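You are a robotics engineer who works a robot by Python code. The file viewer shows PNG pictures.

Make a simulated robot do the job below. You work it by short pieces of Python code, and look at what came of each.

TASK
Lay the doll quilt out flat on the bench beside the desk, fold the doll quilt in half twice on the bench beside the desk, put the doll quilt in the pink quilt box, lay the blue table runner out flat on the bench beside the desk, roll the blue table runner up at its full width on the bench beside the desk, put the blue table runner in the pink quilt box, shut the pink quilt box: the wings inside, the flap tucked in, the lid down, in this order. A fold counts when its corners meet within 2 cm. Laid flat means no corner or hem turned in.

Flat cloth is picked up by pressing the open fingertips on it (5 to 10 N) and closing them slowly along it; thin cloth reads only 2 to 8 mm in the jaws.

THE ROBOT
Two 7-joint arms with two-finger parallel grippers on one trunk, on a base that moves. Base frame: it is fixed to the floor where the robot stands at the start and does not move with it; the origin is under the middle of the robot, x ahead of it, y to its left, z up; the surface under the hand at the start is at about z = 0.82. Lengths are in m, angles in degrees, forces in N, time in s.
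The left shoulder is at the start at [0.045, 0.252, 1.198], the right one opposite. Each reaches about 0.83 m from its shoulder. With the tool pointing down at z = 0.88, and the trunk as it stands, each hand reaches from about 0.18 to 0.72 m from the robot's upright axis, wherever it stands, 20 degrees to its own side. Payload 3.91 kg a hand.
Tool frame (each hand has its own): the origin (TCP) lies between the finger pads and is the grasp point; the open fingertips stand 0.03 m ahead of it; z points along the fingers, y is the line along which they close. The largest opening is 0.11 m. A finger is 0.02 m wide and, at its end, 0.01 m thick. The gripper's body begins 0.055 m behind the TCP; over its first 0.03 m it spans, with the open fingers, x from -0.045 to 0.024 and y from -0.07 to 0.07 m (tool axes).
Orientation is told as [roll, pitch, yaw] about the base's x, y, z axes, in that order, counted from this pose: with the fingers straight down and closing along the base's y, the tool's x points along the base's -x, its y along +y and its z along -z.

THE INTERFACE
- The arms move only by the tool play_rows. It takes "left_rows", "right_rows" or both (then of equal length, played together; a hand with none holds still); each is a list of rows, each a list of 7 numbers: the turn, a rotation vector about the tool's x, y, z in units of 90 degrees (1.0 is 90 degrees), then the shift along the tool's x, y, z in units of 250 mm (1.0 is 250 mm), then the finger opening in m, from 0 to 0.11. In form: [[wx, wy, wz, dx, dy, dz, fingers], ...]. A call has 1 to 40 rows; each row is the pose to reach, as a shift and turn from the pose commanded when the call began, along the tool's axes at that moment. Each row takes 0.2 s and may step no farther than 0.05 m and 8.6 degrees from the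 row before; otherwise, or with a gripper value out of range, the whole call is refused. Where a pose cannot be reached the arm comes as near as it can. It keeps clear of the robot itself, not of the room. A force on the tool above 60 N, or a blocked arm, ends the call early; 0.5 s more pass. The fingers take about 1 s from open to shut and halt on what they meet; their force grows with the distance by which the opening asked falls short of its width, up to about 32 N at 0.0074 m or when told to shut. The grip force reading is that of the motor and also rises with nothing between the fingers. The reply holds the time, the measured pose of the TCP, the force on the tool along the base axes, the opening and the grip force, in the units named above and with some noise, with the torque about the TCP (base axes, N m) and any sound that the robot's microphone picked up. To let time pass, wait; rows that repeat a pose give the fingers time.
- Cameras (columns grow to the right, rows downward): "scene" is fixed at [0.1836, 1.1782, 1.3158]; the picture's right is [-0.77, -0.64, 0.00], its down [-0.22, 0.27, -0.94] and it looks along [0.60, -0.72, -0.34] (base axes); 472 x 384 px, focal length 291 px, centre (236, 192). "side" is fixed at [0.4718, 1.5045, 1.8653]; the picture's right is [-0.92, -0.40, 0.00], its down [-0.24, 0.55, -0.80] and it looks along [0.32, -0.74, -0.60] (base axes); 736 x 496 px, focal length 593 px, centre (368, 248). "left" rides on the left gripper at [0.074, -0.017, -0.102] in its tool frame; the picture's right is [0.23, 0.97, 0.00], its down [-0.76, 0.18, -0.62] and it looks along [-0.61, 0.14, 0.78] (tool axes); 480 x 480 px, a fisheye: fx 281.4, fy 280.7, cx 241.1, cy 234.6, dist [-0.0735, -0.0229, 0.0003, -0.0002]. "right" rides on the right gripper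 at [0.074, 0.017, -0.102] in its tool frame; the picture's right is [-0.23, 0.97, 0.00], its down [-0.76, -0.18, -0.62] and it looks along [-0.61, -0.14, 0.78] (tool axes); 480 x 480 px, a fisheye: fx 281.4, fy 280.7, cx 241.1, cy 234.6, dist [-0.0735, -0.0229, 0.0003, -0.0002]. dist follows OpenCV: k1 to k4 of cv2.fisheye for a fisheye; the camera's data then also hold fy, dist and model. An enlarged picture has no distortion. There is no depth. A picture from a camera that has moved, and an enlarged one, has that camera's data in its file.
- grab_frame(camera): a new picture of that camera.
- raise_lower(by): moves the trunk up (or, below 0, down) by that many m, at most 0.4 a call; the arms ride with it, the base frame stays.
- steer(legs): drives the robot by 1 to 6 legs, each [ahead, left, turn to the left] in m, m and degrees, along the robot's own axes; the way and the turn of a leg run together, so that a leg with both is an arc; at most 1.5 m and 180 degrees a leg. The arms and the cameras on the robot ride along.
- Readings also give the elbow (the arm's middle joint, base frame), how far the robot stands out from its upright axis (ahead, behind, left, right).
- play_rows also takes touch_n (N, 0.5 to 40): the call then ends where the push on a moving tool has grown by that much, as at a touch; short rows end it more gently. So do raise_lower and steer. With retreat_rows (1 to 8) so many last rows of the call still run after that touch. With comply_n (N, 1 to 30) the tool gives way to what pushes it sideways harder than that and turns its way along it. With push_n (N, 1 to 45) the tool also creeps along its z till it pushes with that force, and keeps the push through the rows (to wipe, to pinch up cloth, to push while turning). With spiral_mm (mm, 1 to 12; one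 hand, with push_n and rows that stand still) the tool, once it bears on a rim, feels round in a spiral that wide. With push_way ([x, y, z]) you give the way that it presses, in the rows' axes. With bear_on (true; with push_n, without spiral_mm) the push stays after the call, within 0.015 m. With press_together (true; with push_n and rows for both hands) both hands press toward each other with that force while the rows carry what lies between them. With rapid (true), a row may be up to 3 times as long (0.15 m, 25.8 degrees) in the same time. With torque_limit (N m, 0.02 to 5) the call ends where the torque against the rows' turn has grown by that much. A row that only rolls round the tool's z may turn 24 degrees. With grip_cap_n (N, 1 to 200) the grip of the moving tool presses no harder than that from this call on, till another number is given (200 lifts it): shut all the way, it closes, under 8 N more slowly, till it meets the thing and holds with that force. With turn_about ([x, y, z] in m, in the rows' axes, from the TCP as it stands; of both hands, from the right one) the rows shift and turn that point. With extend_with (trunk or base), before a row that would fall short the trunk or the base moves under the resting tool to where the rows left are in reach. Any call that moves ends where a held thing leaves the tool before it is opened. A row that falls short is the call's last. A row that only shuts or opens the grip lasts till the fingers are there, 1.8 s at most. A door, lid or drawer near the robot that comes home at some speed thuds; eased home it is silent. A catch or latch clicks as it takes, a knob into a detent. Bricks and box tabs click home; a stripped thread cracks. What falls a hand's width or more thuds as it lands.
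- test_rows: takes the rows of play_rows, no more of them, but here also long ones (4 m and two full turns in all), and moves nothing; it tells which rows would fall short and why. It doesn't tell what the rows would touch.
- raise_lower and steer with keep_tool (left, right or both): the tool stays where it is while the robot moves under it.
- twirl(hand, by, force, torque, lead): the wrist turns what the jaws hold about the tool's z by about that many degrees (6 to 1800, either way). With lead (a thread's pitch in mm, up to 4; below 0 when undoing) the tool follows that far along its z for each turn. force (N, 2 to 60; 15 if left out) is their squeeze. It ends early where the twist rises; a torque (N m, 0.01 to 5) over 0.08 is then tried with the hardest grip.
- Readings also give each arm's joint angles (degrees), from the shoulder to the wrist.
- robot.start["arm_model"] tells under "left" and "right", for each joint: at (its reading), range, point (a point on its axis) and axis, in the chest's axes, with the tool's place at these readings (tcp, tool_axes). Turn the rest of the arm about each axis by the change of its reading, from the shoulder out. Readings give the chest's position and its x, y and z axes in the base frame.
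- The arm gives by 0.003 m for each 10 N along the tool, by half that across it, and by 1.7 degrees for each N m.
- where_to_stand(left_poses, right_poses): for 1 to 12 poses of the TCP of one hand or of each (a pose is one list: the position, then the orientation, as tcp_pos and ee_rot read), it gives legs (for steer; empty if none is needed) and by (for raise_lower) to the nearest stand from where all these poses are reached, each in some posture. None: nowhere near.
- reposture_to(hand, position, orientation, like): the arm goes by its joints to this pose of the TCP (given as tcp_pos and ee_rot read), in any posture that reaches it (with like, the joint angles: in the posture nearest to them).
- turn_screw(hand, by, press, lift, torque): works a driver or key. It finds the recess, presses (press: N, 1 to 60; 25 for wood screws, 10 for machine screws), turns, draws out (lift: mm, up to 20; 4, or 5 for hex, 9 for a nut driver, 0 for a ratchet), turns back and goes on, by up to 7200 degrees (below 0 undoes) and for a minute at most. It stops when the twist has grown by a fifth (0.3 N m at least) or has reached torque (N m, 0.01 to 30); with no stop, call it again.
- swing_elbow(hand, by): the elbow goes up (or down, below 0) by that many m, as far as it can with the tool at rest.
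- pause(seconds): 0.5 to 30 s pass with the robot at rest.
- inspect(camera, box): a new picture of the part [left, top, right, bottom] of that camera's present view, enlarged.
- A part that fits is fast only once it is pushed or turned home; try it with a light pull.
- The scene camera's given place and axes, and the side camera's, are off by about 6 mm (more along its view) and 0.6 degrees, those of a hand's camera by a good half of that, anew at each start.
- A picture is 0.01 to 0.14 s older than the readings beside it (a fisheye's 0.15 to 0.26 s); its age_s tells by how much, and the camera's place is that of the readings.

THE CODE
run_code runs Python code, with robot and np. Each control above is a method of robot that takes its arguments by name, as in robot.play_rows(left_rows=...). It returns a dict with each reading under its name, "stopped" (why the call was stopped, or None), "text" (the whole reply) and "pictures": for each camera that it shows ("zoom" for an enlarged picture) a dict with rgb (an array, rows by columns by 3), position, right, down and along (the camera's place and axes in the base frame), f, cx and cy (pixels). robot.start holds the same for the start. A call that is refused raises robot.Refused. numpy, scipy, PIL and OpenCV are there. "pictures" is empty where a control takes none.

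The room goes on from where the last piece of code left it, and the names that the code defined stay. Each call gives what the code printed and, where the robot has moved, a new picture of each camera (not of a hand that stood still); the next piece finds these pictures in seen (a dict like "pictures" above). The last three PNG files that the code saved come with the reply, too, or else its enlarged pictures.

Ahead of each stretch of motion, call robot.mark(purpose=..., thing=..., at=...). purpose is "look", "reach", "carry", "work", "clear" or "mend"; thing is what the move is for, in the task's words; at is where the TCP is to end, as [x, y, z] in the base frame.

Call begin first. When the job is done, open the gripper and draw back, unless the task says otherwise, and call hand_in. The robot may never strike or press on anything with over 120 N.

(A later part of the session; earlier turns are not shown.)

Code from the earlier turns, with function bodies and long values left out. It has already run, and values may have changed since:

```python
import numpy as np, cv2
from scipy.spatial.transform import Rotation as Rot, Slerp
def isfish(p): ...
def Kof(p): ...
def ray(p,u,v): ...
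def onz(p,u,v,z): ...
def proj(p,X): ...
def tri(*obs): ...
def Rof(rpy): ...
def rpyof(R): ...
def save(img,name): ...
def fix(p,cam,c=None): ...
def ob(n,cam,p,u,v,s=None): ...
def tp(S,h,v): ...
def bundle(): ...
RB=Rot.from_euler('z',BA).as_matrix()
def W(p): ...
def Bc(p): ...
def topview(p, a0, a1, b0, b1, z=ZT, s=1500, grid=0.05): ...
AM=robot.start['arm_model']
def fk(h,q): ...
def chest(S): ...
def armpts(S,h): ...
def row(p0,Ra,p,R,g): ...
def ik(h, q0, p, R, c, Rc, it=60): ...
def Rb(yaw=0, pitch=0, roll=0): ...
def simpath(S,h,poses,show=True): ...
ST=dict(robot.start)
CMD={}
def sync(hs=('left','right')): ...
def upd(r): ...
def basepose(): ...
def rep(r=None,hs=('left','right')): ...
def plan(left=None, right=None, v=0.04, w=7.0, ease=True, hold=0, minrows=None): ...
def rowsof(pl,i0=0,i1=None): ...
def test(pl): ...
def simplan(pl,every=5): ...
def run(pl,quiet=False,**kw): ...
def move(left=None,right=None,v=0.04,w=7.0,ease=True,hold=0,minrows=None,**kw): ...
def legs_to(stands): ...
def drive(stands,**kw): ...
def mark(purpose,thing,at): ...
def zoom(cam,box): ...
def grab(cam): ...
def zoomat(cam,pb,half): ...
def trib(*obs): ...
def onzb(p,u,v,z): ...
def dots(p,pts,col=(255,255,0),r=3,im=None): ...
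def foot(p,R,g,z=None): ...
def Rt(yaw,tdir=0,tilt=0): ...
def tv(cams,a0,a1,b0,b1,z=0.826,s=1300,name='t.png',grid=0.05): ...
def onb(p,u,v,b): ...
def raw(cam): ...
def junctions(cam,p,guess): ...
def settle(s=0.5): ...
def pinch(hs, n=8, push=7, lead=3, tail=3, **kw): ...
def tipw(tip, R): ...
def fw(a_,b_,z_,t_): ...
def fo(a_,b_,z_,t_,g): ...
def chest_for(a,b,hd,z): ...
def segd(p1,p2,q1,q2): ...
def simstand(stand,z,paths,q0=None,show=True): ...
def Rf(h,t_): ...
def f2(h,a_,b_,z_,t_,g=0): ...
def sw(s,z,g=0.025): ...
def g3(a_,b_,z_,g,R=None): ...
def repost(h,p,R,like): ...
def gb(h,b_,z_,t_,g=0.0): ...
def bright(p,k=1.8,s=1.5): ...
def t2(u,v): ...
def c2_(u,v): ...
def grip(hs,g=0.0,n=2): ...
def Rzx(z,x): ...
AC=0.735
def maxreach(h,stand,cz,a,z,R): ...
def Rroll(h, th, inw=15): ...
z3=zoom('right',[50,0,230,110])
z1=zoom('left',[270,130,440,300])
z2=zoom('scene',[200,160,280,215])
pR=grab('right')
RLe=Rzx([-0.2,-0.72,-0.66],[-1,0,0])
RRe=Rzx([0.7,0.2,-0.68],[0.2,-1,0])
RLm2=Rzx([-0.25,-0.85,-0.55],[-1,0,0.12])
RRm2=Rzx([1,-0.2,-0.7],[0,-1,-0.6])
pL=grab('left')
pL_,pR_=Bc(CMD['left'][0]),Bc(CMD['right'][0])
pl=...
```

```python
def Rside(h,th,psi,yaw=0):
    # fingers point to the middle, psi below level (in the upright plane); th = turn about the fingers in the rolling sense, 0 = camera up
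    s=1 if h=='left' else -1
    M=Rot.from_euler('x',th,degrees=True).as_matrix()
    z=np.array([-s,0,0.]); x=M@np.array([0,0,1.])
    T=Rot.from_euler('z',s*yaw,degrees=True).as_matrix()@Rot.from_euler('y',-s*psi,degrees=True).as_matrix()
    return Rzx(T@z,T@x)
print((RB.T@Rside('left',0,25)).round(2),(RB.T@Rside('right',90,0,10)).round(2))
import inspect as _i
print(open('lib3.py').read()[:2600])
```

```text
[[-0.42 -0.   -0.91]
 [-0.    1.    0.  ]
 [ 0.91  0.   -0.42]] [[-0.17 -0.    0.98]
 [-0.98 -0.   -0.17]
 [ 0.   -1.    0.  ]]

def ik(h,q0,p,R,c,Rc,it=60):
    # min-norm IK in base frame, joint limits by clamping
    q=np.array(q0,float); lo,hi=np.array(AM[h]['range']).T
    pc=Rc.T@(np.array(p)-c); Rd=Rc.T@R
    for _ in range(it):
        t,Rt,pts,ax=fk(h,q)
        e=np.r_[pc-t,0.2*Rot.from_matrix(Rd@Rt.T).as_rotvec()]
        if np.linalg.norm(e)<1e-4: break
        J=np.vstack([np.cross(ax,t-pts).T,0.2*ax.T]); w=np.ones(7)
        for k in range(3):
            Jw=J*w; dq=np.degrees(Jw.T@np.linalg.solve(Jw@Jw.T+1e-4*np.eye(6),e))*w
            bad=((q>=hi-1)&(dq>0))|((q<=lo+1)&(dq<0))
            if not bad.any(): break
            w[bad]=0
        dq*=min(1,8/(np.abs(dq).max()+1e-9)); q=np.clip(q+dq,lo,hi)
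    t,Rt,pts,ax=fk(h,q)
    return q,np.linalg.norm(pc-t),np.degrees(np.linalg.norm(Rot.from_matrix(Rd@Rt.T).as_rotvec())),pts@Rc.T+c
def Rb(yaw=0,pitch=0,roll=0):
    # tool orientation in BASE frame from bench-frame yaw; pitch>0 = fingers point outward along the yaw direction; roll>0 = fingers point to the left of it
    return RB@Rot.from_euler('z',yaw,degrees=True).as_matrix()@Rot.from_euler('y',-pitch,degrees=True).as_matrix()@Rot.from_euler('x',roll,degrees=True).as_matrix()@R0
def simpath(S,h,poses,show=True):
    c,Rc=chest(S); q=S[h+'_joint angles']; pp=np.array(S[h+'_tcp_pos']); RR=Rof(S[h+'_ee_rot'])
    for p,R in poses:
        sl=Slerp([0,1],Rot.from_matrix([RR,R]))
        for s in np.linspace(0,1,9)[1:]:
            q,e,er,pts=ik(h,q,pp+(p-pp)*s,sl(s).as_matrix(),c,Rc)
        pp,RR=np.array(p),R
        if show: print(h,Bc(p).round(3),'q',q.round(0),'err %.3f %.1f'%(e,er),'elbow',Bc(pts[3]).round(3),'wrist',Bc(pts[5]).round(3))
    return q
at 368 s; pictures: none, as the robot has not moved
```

```python
rng=np.random.default_rng(0)
def sols(h,p,R,c,Rc,n=150):
    lo,hi=np.array(AM[h]['range']).T; out=[]
    for i in range(n):
        q0=rng.uniform(lo,hi); q0[0]=rng.uniform(20,160); q0[2]=rng.uniform(-147,-30)
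        q,e,er,pts=ik(h,q0,W(p),R,c,Rc,it=120)
        if e<0.001 and er<0.5: out.append((q,Bc(pts[3])))
    return out
def show_sols(S,k=7):
    for sg in (1,-1):
        s=[x for x in S if x[0][5]*sg>0]; s.sort(key=lambda x:x[0][2])
        for i in sorted(set(np.linspace(0,len(s)-1,k).round().astype(int))) if s else []: print('   ',s[i][0].round(0).astype(int),s[i][1].round(2))
c,Rc=chest(ST)
for h,s in (('left',1),('right',-1)):
    for nm,th,psi,z in (('up25',0,25,0.834),('down40',180,40,0.834),('up0 high',0,0,0.94)):
        R=Rside(h,th,psi); print(h,nm); show_sols(sols(h,tipw((AC+s*0.08,-0.05,z),R),R,c,Rc,80),5)
```

```text
left up25
    [ 107   43 -143  114   47   22 -172] [ 1.21 -0.01  1.16]
    [ 102   47 -135  114   33   19 -160] [1.23 0.01 1.15]
    [  82   55 -109  114  -26   18 -107] [1.25 0.06 1.09]
    [ 51  55 -70 114 -66  32 -76] [1.25 0.12 1.02]
    [-65 147  24 114  69  33 172] [ 1.17 -0.04  1.2 ]
    [ 110   40 -147  114 -125  -25    2] [ 1.2  -0.02  1.17]
    [  98   50 -129  114 -163  -17   34] [1.24 0.02 1.13]
    [  77   56 -102  114  142  -20   82] [1.25 0.07 1.08]
    [ 61  56 -83 114 122 -26  98] [1.26 0.1  1.04]
    [ 13   6  -1 114  71 -94 107] [1.03 0.25 0.87]
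left down40
    [ 114   41 -143  121   56    3    6] [ 1.2  -0.02  1.2 ]
    [ 112   43 -139  121  -10    2   70] [ 1.21 -0.01  1.19]
    [  98   51 -121  121  -86   14  141] [1.24 0.02 1.14]
    [ 51  52 -64 121 -99  45 138] [1.24 0.12 1.01]
    [-66 139  38 121  46   3  15] [ 1.2  -0.02  1.19]
    [ 117   38 -146  121 -107   -6  170] [ 1.19 -0.03  1.2 ]
    [ 114   41 -142  121 -126   -3 -172] [ 1.2  -0.02  1.19]
    [ 111   44 -138  121  137   -2  -77] [ 1.21 -0.01  1.18]
    [ 104   48 -129  121   99   -9  -42] [1.23 0.01 1.16]
    [ 24  31 -26 121  70 -75 -51] [1.15 0.2  0.91]
left up0 high
    [ 110   47 -144  116   48   47 -172] [1.23 0.01 1.17]
    [ 101   53 -132  116   36   42 -163] [1.25 0.03 1.15]
    [  79   60 -103  116   11   36 -141] [1.27 0.08 1.09]
    [  41   56  -56  116  -30   39 -105] [1.26 0.15 1.01]
    [ 14   8   1 116 -82  88 -71] [1.04 0.25 0.87]
    [ 112   45 -147  116 -129  -49    6] [ 1.22 -0.    1.18]
    [  96   56 -124  116 -150  -39   23] [1.26 0.05 1.13]
    [ 54  59 -72 116 164 -36  63] [1.27 0.13 1.04]
    [ 42  56 -56 116 150 -39  74] [1.26 0.15 1.01]
    [ -60  147   18  116 -116  -62   -4] [ 1.17 -0.04  1.22]
right up25
    [ 109   45 -146  114   47   25 -172] [ 0.27 -0.01  1.17]
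    [  96   53 -127  114    9   18 -139] [0.24 0.03 1.13]
    [  83   58 -110  114  -23   19 -111] [0.23 0.06 1.1 ]
    [ 59  59 -80 114 -56  28 -85] [0.22 0.11 1.05]
    [-63 147  20 114  69  36 172] [ 0.32 -0.04  1.2 ]
    [ 110   44 -147  114 -131  -25    6] [ 0.27 -0.01  1.17]
    [  99   52 -131  114 -163  -19   34] [0.24 0.03 1.14]
    [  87   57 -115  114  164  -19   62] [0.23 0.06 1.11]
    [ 51  58 -70 114 118 -32 100] [0.22 0.13 1.03]
    [ -66  142   26  114 -120  -31   -2] [ 0.3  -0.03  1.19]
right down40
    [ 117   41 -147  121   58    6    4] [ 0.28 -0.02  1.21]
    [ 114   45 -141  121   -1    3   60] [ 0.27 -0.01  1.19]
    [ 104   51 -129  121  -72   10  127] [0.25 0.02 1.16]
    [ 68  58 -84 121 -92  33 136] [0.23 0.09 1.06]
    [-64 137  35 121  44   5  17] [ 0.28 -0.02  1.2 ]
    [ 117   42 -146  121 -127   -6 -172] [ 0.28 -0.02  1.2 ]
    [ 117   42 -146  121 -127   -6 -171] [ 0.28 -0.02  1.2 ]
    [ 104   51 -129  121  108  -10  -53] [0.25 0.02 1.16]
    [ 56  56 -70 121  85 -40 -45] [0.23 0.11 1.04]
    [ -65  136   37  121 -153   -4 -147] [ 0.27 -0.01  1.2 ]
right up0 high
    [ 110   51 -143  115   43   47 -169] [0.24 0.02 1.17]
    [  87   61 -112  115   17   39 -147] [0.21 0.08 1.11]
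    [  73   63  -95  115    4   37 -135] [0.21 0.1  1.09]
    [  44   60  -60  115  -23   40 -111] [0.22 0.15 1.03]
    [ 13   6   6 115 -82  92 -71] [0.45 0.25 0.87]
    [ 112   49 -147  115 -133  -50    9] [0.25 0.01 1.18]
    [  86   61 -111  115 -164  -38   34] [0.21 0.08 1.11]
    [ 51  61 -69 115 164 -38  63] [0.21 0.14 1.05]
    [ 50  61 -68 115 163 -39  63] [0.21 0.14 1.04]
    [ 14  27  -9 115 111 -71 104] [0.34 0.24 0.9 ]
at 368 s; pictures: none, as the robot has not moved
```

```python
z1=zoom('left',[60,0,200,140]); save(bright(z1),'a.png')
pL_,pR_=Bc(CMD['left'][0]),Bc(CMD['right'][0])
def yawR(R,d): return RB@Rot.from_euler('z',d,degrees=True).as_matrix()@RB.T@R
pl=plan(left=[(pL_+[0.034,-0.002,-0.001],yawR(RLe,-22),0.016),(pL_+[0.058,-0.012,0.02],yawR(RLe,-36),0.025),(pL_+[0.06,-0.04,0.085],Rzx([-0.6,-0.55,-0.6],[-0.5,-0.4,1]),0.04)],
        right=[(pR_+[-0.030,0.003,0.0],None,0.016),(pR_+[-0.047,0.0,0.02],None,0.025),(pR_+[-0.045,-0.03,0.085],Rzx([0.7,-0.2,-0.68],[0.2,-1,0.5]),0.04)],v=[0.013,0.018,0.025])
if test(pl):
    simplan(pl,6); r=run(pl)
```

```text
19 rows: left hand would fall short: row 11, 12, 13, 14, 15, 16, 17, 18, 19 (row 11: joint 4 at its end (1 is at the shoulder); short by 0.005 m and 3.0 degrees; the last pose is in reach with the trunk moved by 0.05 m; with extend_with the robot looks for a place from which the rows are in reach)
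at 368 s; pictures: scene, side, a.png
```

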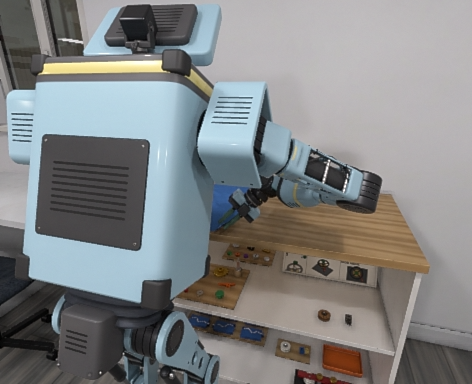

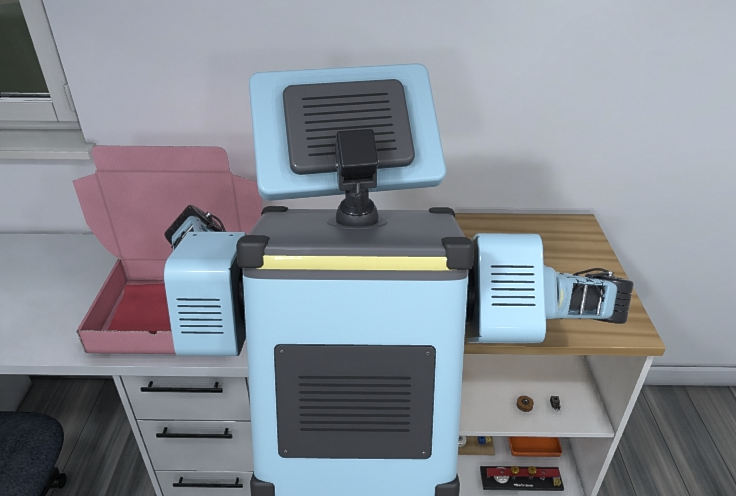

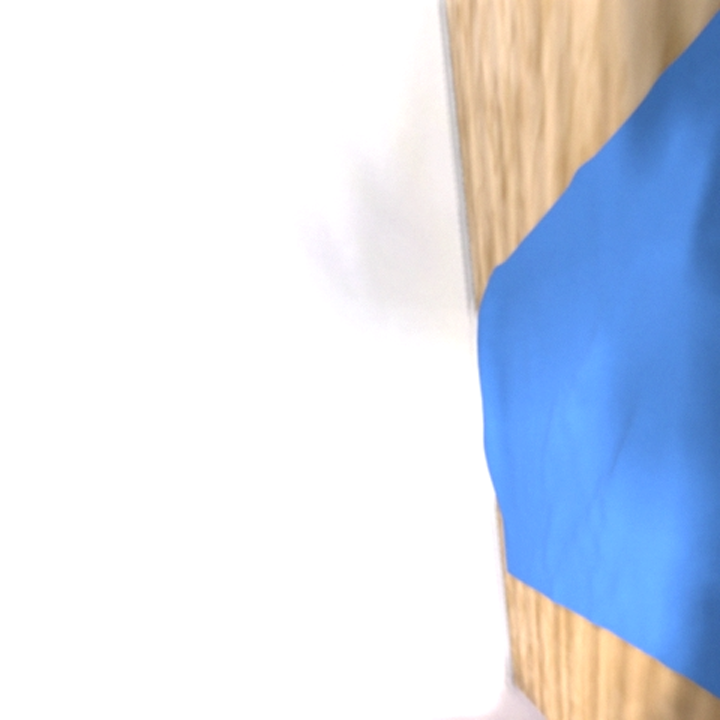

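```python
pl=plan(left=[(pL_+[0.034,-0.002,-0.001],yawR(RLe,-24),0.016),(pL_+[0.058,-0.014,0.015],Rzx([-0.65,-0.45,-0.6],[-0.7,0.45,0.4]),0.025),(pL_+[0.06,-0.05,0.07],Rzx([-0.78,-0.38,-0.5],[-0.5,0.0,1]),0.04)],
        right=[(pR_+[-0.030,0.003,0.0],None,0.016),(pR_+[-0.047,0.0,0.02],None,0.025),(pR_+[-0.045,-0.03,0.085],Rzx([0.7,-0.2,-0.68],[0.2,-1,0.4]),0.04)],v=[0.013,0.018,0.025])
if test(pl):
    simplan(pl,6); r=run(pl)
```

```text
14 rows: every row is in reach
 sim left 5 [ 0.893 -0.035  0.867] q [ 110   53 -147  140  -24  -42 -147] err 0.000 0.0 elb [1.25 0.03 1.17]
 sim left 11 [ 0.906 -0.067  0.919] q [ 112   68 -134  135  -16  -11 -119] err 0.000 0.0 elb [1.3  0.1  1.18]
 sim left 13 [ 0.903 -0.075  0.931] q [ 112   68 -131  134  -12   -8 -114] err 0.000 0.0 elb [1.3  0.1  1.18]
 sim right 5 [ 0.58  -0.032  0.871] q [  63   63  -73  120  103  -53 -154] err 0.000 0.0 elb [0.21 0.11 1.07]
 sim right 11 [ 0.573 -0.057  0.933] q [  65   71  -69  134   85  -41 -146] err 0.000 0.0 elb [0.19 0.14 1.11]
 sim right 13 [ 0.577 -0.064  0.946] q [  66   71  -68  136   79  -40 -142] err 0.000 0.0 elb [0.18 0.14 1.11]
  >> left joints allow a turn about the tool's z of [100.0, -360.0]
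  >> right joints allow a turn about the tool's z of [310.0, -30.0]
  >> stops so far 1
t 371.7 base [  0.74    0.288 -89.658] chest [0.7925, 0.8114, 1.2047] out [0.422, 0.28, 0.63, 0.628]
  left p [ 0.9068 -0.0735  0.932 ] z [-0.78 -0.38 -0.5 ] y [-0.34  0.93 -0.17] F [ 0.   0.1 -0.6] w 0.0398 gf 0.1 elb [1.3  0.1  1.18] q [ 111   70 -130  134   -2   -7 -125]
  right p [ 0.5774 -0.0621  0.9488] z [ 0.7  -0.2  -0.68] y [-0.7  -0.38 -0.61] F [ 0.7  0.  -0.2] w 0.0396 gf 0.0 elb [0.19 0.14 1.12] q [  66   72  -69  136   79  -40 -140]
   (14 rows, wall 9s)
at 372 s; pictures: scene, right, left, side
```

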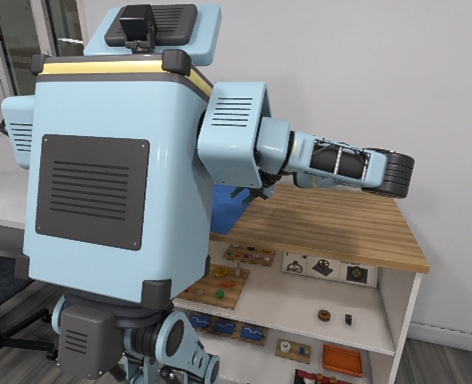

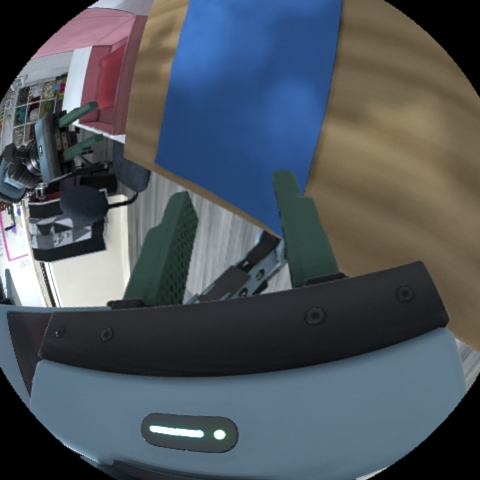

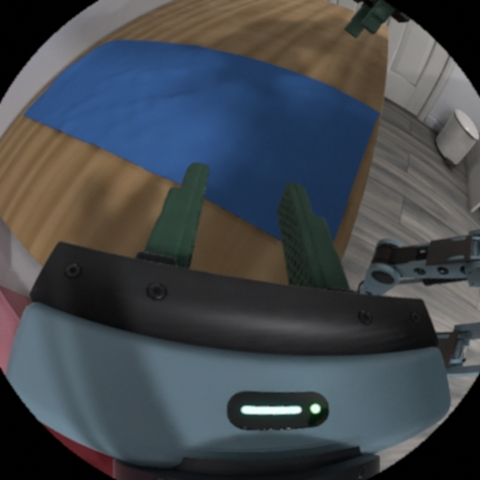

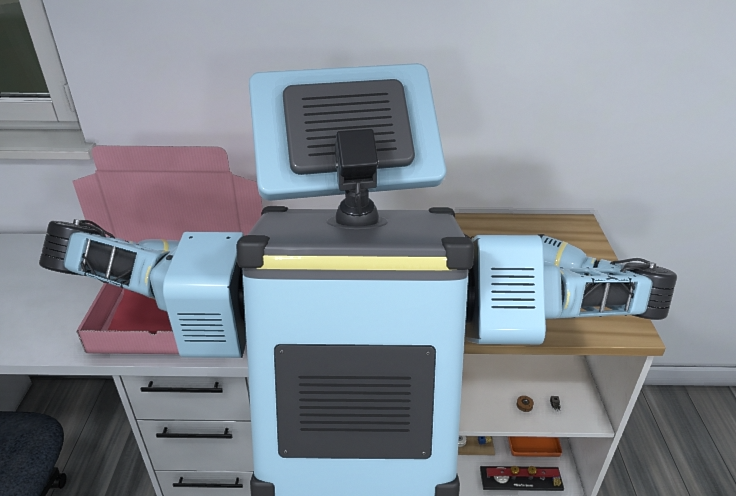

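```python
pL=grab('left'); pR=grab('right')
print('near L',onzb(pR,155,162,0.825),'near R',onzb(pL,378,114,0.825),'far L',onzb(pL,25,115,0.825),'far R',onzb(pL,112,41,0.825))
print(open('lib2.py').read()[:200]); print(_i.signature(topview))
tv(['left'],0.55,0.92,-0.62,0.05,z=0.825,s=1300,name='a.png')
z1=zoom('left',[10,20,160,170]); save(cv2.resize(bright(z1),None,fx=1.3,fy=1.3),'b.png')
z2=zoom('scene',[200,175,270,245]); save(cv2.resize(z2['rgb'],None,fx=2,fy=2),'c.png')
```

```text
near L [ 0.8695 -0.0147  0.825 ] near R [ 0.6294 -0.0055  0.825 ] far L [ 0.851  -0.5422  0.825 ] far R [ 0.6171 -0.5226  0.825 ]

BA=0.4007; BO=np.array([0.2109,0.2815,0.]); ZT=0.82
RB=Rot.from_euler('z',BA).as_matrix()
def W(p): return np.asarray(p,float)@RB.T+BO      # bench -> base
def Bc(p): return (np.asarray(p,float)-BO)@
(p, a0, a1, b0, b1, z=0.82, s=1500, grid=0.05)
at 372 s; pictures: a.png, b.png, c.png
```

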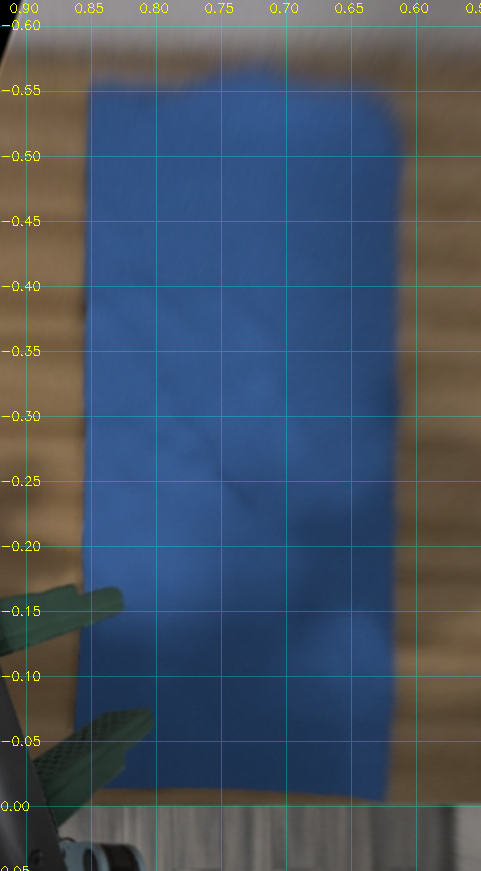

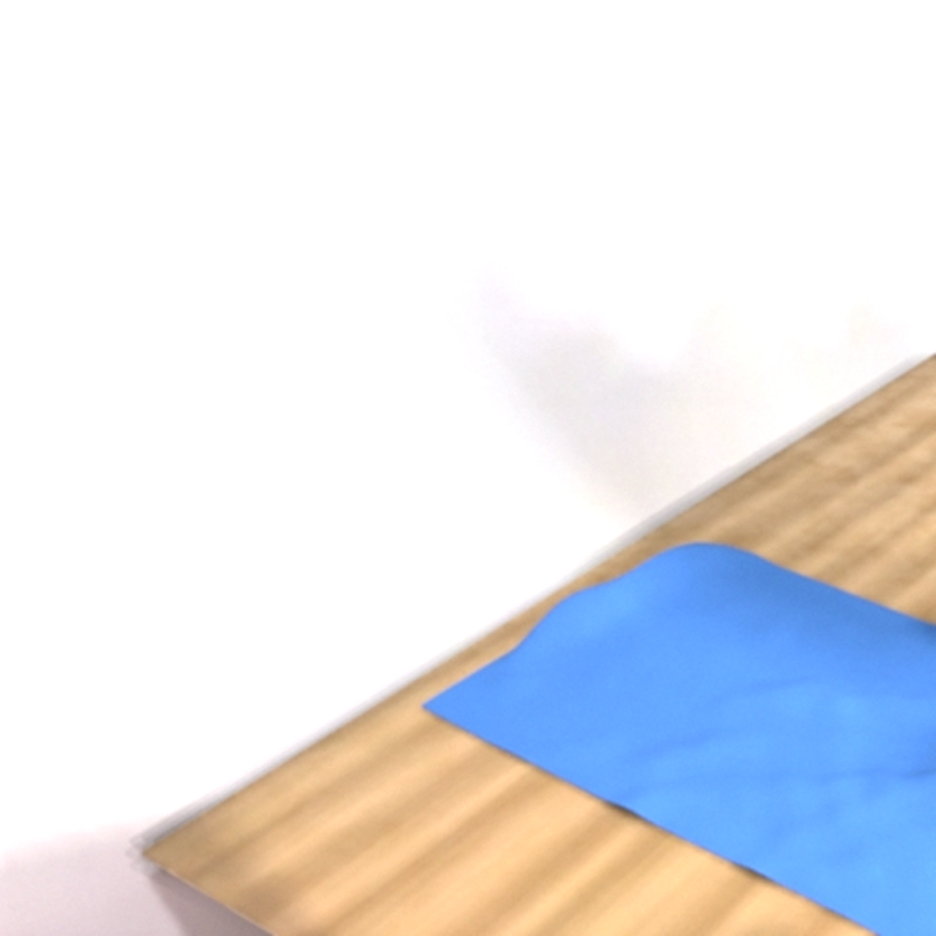

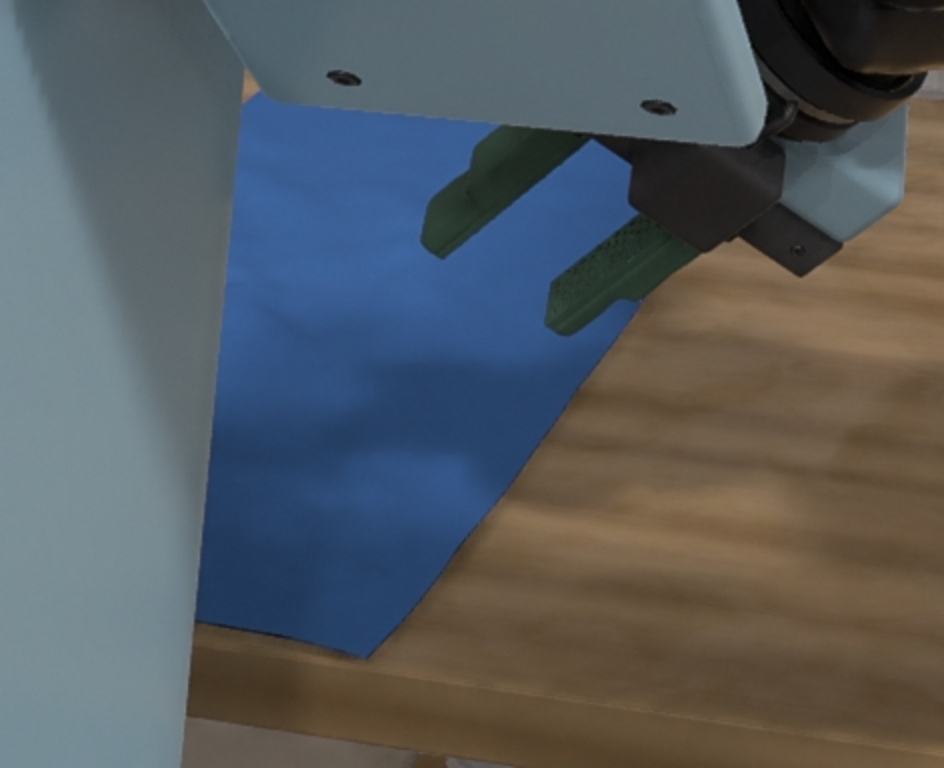

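```python
RRk=Rzx([0.45,-0.75,-0.48],[0.55,-0.2,0.8])
mark('mend','blue table runner (far right corner)',(0.53,-0.41,0.91))
pl=plan(right=[((0.55,-0.22,0.95),Rzx([0.6,-0.55,-0.58],[0.45,-0.6,0.7]),0.04),((0.53,-0.41,0.91),RRk,0.04)],v=0.04)
if test(pl):
    simplan(pl,4); r=run(pl)
    z3=zoomat('right',(0.64,-0.52,0.83),0.08); save(cv2.resize(bright(z3),None,fx=1.3,fy=1.3),'a.png')
```

```text
13 rows: every row is in reach
 sim right 3 [ 0.562 -0.14   0.95 ] q [  69   67  -68  128   68  -38 -151] err 0.000 0.0 elb [0.19 0.12 1.11]
 sim right 7 [ 0.545 -0.259  0.947] q [  73   58  -69  110   59  -31 -167] err 0.000 0.0 elb [0.22 0.08 1.09]
 sim right 11 [ 0.531 -0.396  0.914] q [  91   43  -93   78   53  -13 -172] err 0.000 0.0 elb [ 0.29 -0.01  1.11]
 sim right 12 [ 0.53 -0.41  0.91] q [  92   40  -96   74   53  -10 -172] err 0.000 0.0 elb [ 0.3  -0.02  1.11]
  >> right joints allow a turn about the tool's z of [360.0, -150.0]
  >> stops so far 1
t 374.8 base [  0.74    0.288 -89.658] chest [0.7925, 0.8115, 1.2043] out [0.736, 0.28, 0.63, 0.519]
  right p [ 0.5292 -0.4073  0.9091] z [ 0.45 -0.75 -0.48] y [-0.71 -0.63  0.32] F [-0.2 -0.4  0.8] w 0.0396 gf 0.1 elb [ 0.29 -0.02  1.12] q [  94   41  -99   75   47  -10 -164]
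   (13 rows, wall 5s)
at 375 s; pictures: scene, right, side, a.png
```

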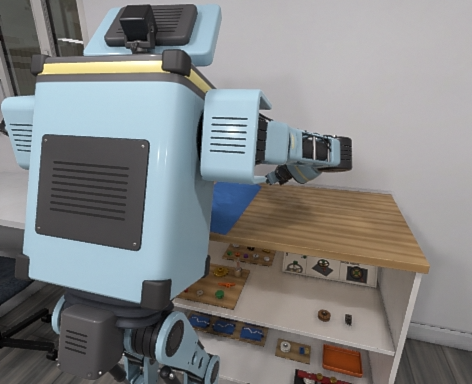

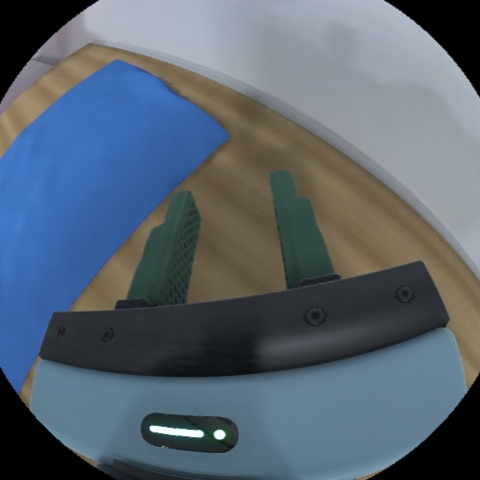

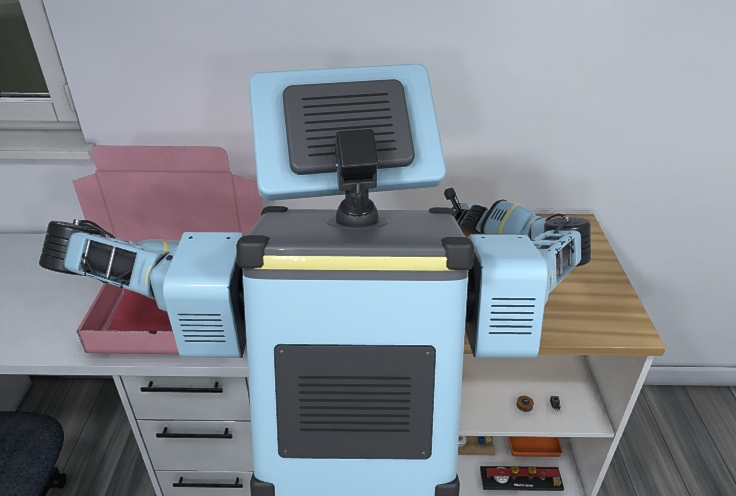

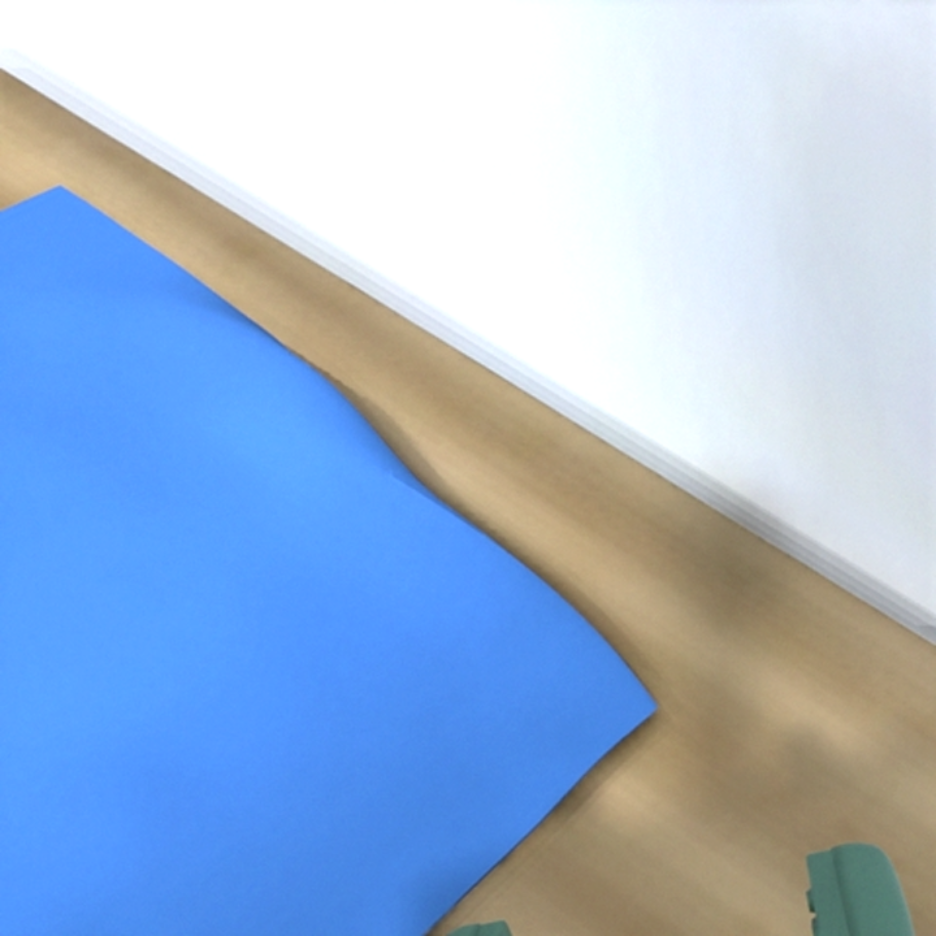

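```python
for u,v in [(657,707),(600,635),(540,580),(440,500),(335,385),(210,290),(60,186),(585,775),(500,862)]: print((u,v),onzb(z3,u/1.3/1.5,v/1.3/1.5,0.825))
im=topview(grab('right'),0.57,0.90,-0.62,-0.40,z=0.825,s=2500,grid=0.05); save(im,'a.png')
z4=zoom('right',[170,85,250,165]); save(cv2.resize(z4['rgb'],None,fx=2,fy=2),'b.png')
z1=zoom('left',[50,15,150,115]); save(cv2.resize(z1['rgb'],None,fx=2,fy=2),'c.png')
```

```text
(657, 707) [ 0.6021 -0.5176  0.825 ]
(600, 635) [ 0.6264 -0.5267  0.825 ]
(540, 580) [ 0.6488 -0.5311  0.825 ]
(440, 500) [ 0.6852 -0.5355  0.825 ]
(335, 385) [ 0.7333 -0.5494  0.825 ]
(210, 290) [ 0.7829 -0.5543  0.825 ]
(60, 186) [ 0.8427 -0.5573  0.825 ]
(585, 775) [ 0.6031 -0.4897  0.825 ]
(500, 862) [ 0.603  -0.4581  0.825 ]
at 375 s; pictures: a.png, b.png, c.png
```

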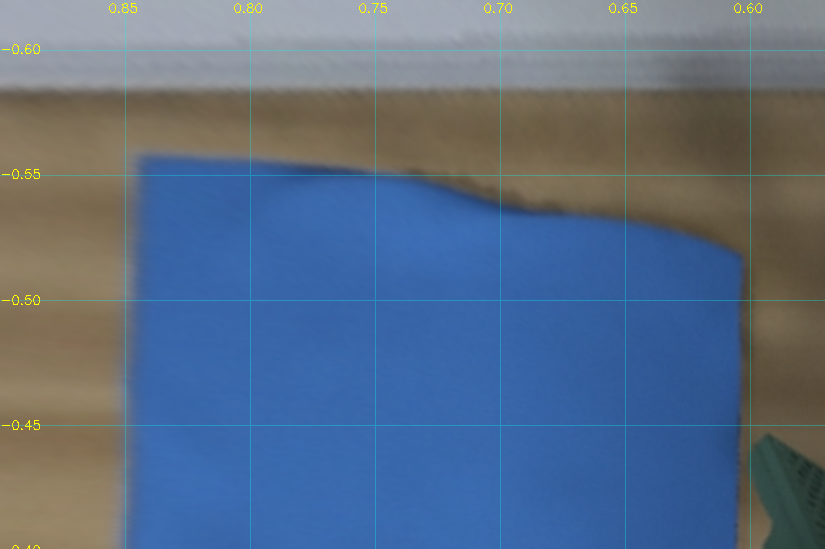

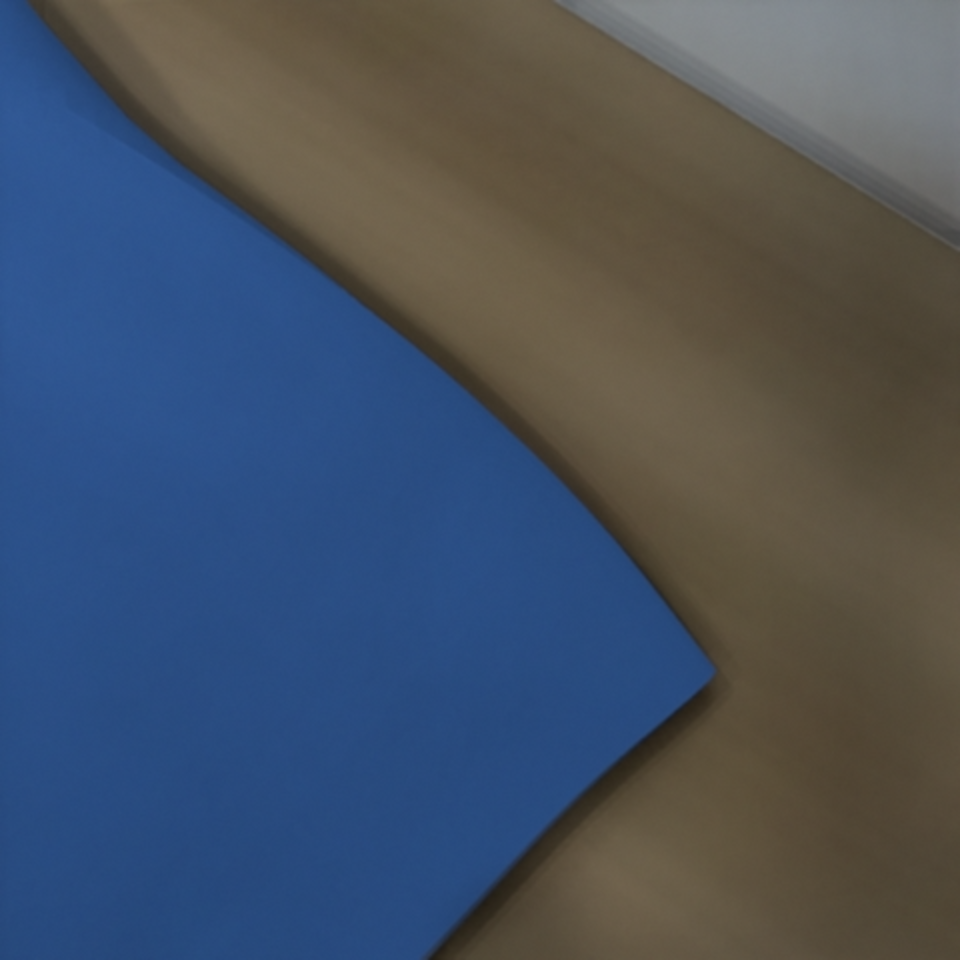

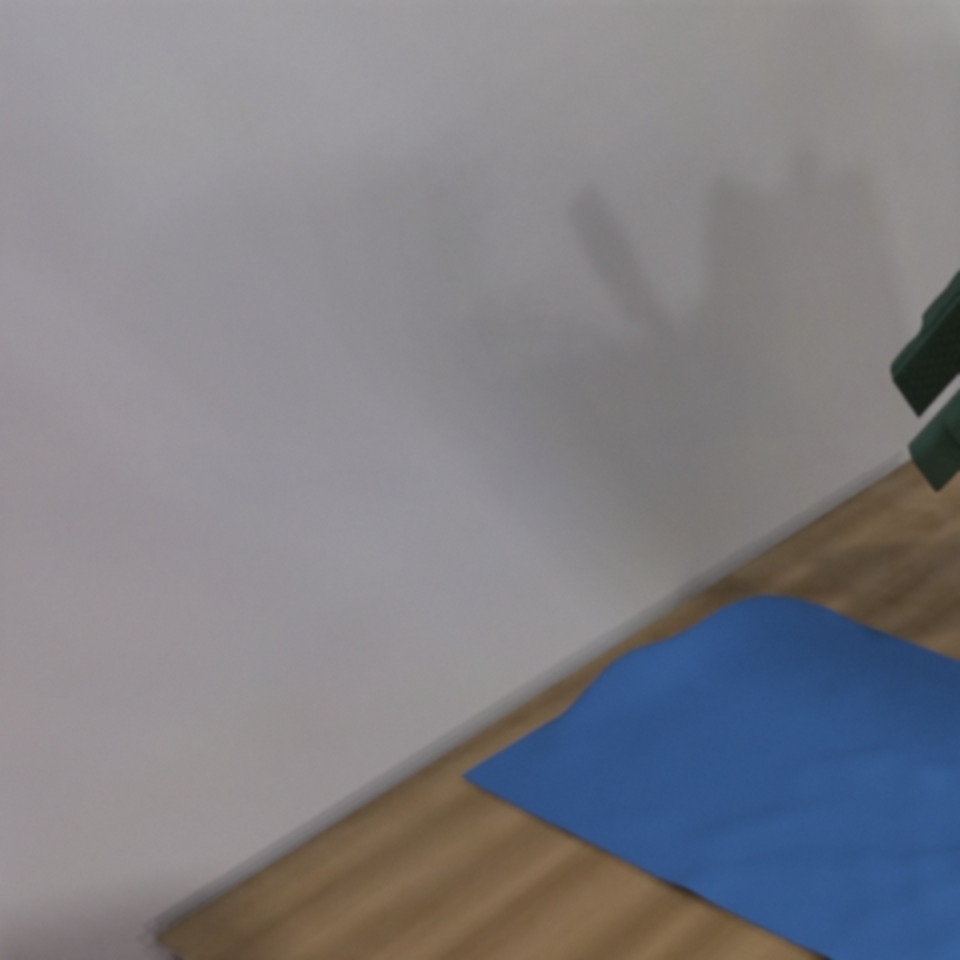

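```python
def toolvec(h,vb): return [float(x) for x in CMD[h][1].T@RB@np.array(vb,float)]
RRp=Rzx([0.10,-0.70,-0.70],[0,0,1])
print((RB.T@RRp).round(2))
tip=np.array([0.652,-0.478,0.836])
mark('mend','blue table runner (tucked far hem)',tipw(tip,RRp))
pl=plan(right=[(tipw((0.62,-0.47,0.875),RRp),Rzx([0.22,-0.73,-0.64],[0.15,0,1]),0.036),(tipw(tip,RRp),RRp,0.036)],v=[0.03,0.015])
if test(pl):
    r=run(pl)
    p0=Bc(CMD['right'][0]); y=(RB.T@RRp)[:,1]; y=y*np.sign(y[0])
    rows=[(p0,RRp,0.036)]*3+[(p0+y*0.012*k/8,RRp,0.036*(1-k/8)) for k in range(1,9)]+[(p0+y*0.012,RRp,0.0)]*2
    r=run({'right':[(W(p),R,g) for p,R,g in rows]},push_n=7,push_way=toolvec('right',(0,0,-1)))
```

```text
[[ 0.1  -0.99  0.1 ]
 [-0.7  -0.14 -0.7 ]
 [ 0.71 -0.   -0.7 ]]
10 rows: every row is in reach
  >> right joints allow a turn about the tool's z of [350.0, -60.0]
  >> stops so far 1
t 377.0 base [  0.74    0.288 -89.658] chest [0.792, 0.8112, 1.2051] out [0.772, 0.28, 0.63, 0.337]
  right p [ 0.6484 -0.4553  0.8565] z [ 0.1  -0.7  -0.71] y [-0.99 -0.14  0.  ] F [0.5 0.8 0.9] w 0.0369 gf 0.0 elb [ 0.47 -0.07  1.08] q [  90    8  -90   44   43  -38 -129]
   (10 rows, wall 5s)
  >> right joints allow a turn about the tool's z of [340.0, -50.0]
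  >> stops so far 1
t 379.8 base [  0.74    0.288 -89.658] chest [0.7922, 0.8134, 1.2051] out [0.769, 0.28, 0.63, 0.322]
  right p [ 0.6583 -0.4545  0.8501] z [ 0.09 -0.7  -0.7 ] y [-0.99 -0.14  0.01] F [-2.4  0.3  7.6] w 0.0023 gf 6.1 elb [ 0.49 -0.07  1.08] q [  89    6  -90   41   42  -38 -128]
   (13 rows, wall 8s)
at 380 s; pictures: scene, right, side
```

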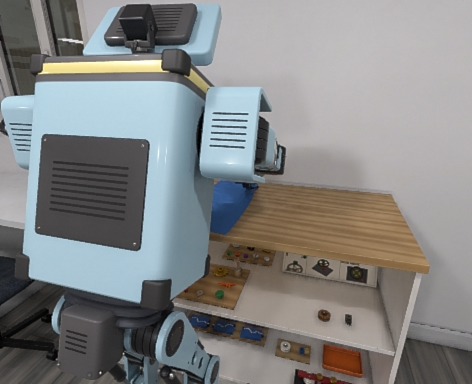

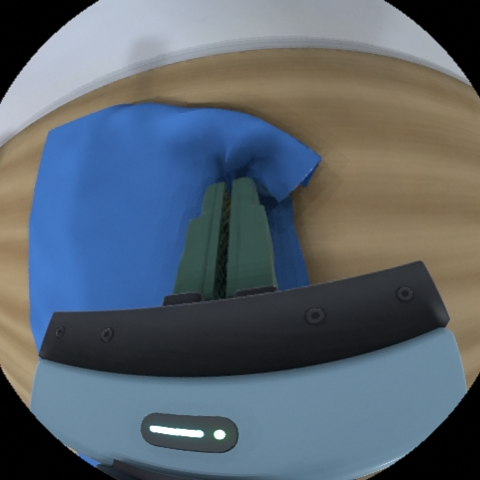

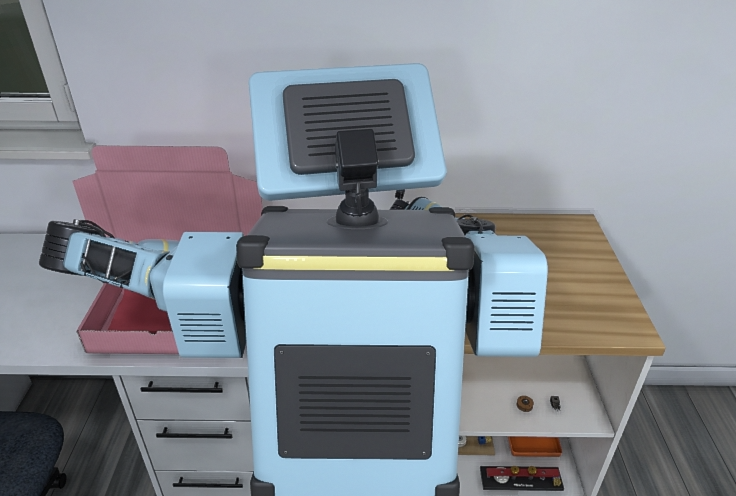

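```python
p0=Bc(CMD['right'][0])
r=move(right=[(p0+[0,0,0.001],RRp,0),(p0+[-0.003,0.004,0.065],RRp,0)],v=0.015,minrows=[2,1],hold=2)
z3=zoom('right',[120,40,380,300]); save(cv2.resize(z3['rgb'],None,fx=1.8,fy=1.8),'a.png')
z1=zoom('left',[50,0,170,120]); save(cv2.resize(z1['rgb'],None,fx=1.8,fy=1.8),'c.png')
```

```text
>> right joints allow a turn about the tool's z of [320.0, -60.0]
  >> stops so far 1
t 382.1 base [  0.74    0.288 -89.658] chest [0.7926, 0.8122, 1.2056] out [0.765, 0.28, 0.63, 0.361]
  right p [ 0.6561 -0.4501  0.9118] z [ 0.1  -0.7  -0.71] y [-0.99 -0.14 -0.  ] F [-1.   0.5  0.6] w 0.0023 gf 6.3 elb [ 0.45 -0.08  1.11] q [  94   12  -88   54   43  -46 -128]
   (11 rows, wall 8s)
at 383 s; pictures: scene, right, side, a.png, c.png
```

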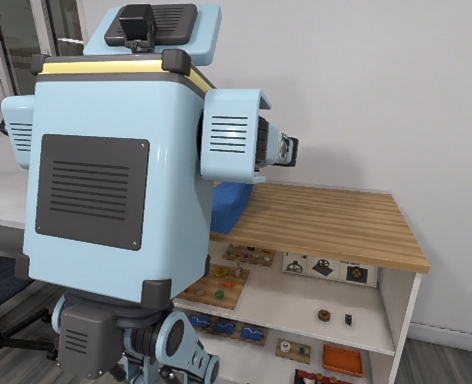

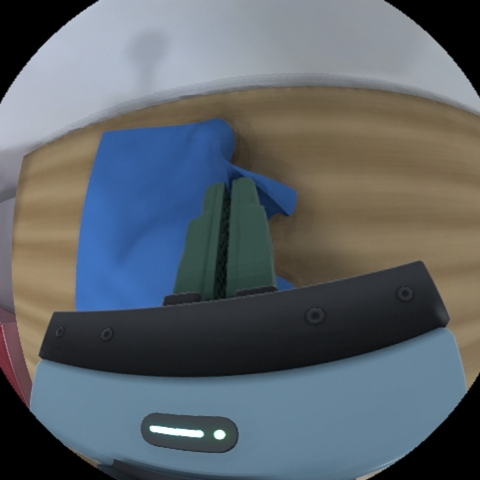

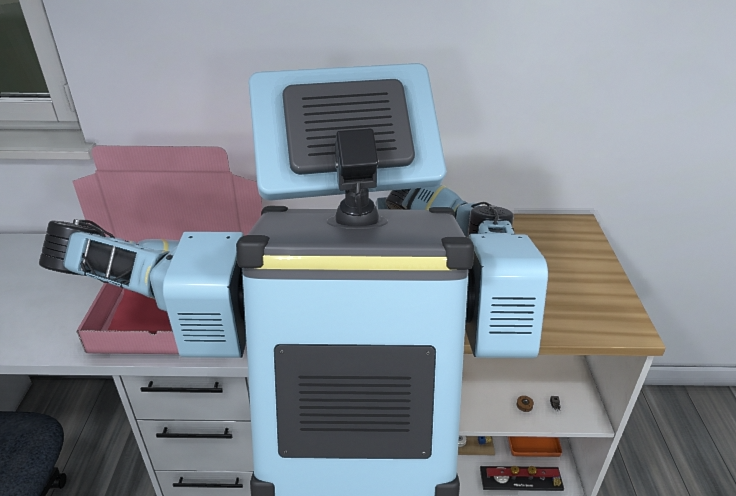

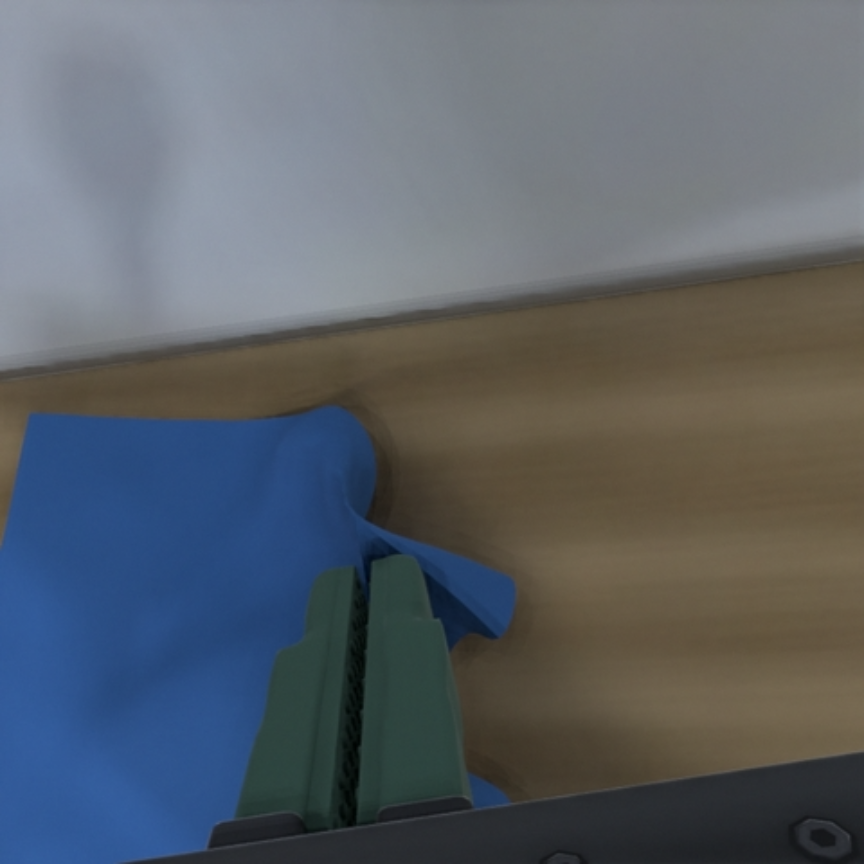

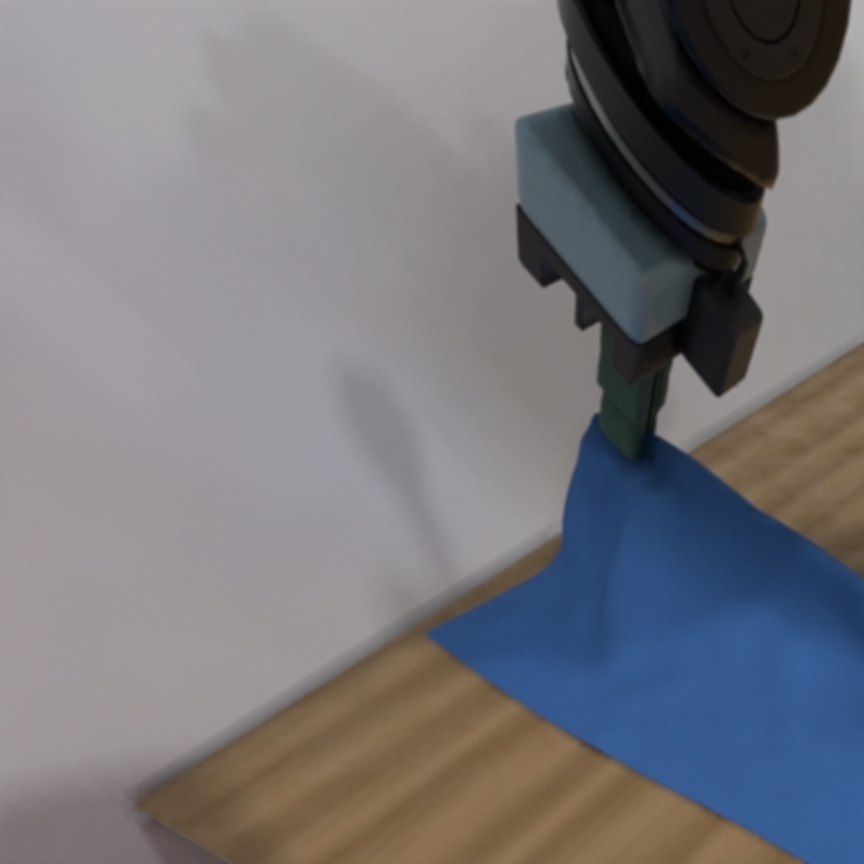

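```python
z3=zoom('right',[200,105,320,235]); save(cv2.resize(bright(z3),None,fx=1.3,fy=1.3),'a.png')
z2=zoom('scene',[205,165,265,215]); save(cv2.resize(z2['rgb'],None,fx=2,fy=2),'b.png')
pR=grab('right')
for z in (0.825,0.84,0.86): print(z,onzb(pR,297,194,z),onzb(pR,292,215,z),onzb(pR,222,119,z),onzb(pR,104,132,z),onzb(pR,290,287,z))
print(Bc(pR['position']))
```

```text
0.825 [ 0.6254 -0.4849  0.825 ] [ 0.6303 -0.4687  0.825 ] [ 0.6836 -0.5577  0.825 ] [ 0.8142 -0.5719  0.825 ] [ 0.6337 -0.4146  0.825 ]
0.84 [ 0.626  -0.4812  0.84  ] [ 0.6306 -0.4661  0.84  ] [ 0.6801 -0.5487  0.84  ] [ 0.8014 -0.562   0.84  ] [ 0.6338 -0.4159  0.84  ]
0.86 [ 0.6269 -0.4762  0.86  ] [ 0.631  -0.4627  0.86  ] [ 0.6754 -0.5369  0.86  ] [ 0.7842 -0.5487  0.86  ] [ 0.6339 -0.4177  0.86  ]
[ 0.6344 -0.433   1.0349]
at 383 s; pictures: a.png, b.png
```

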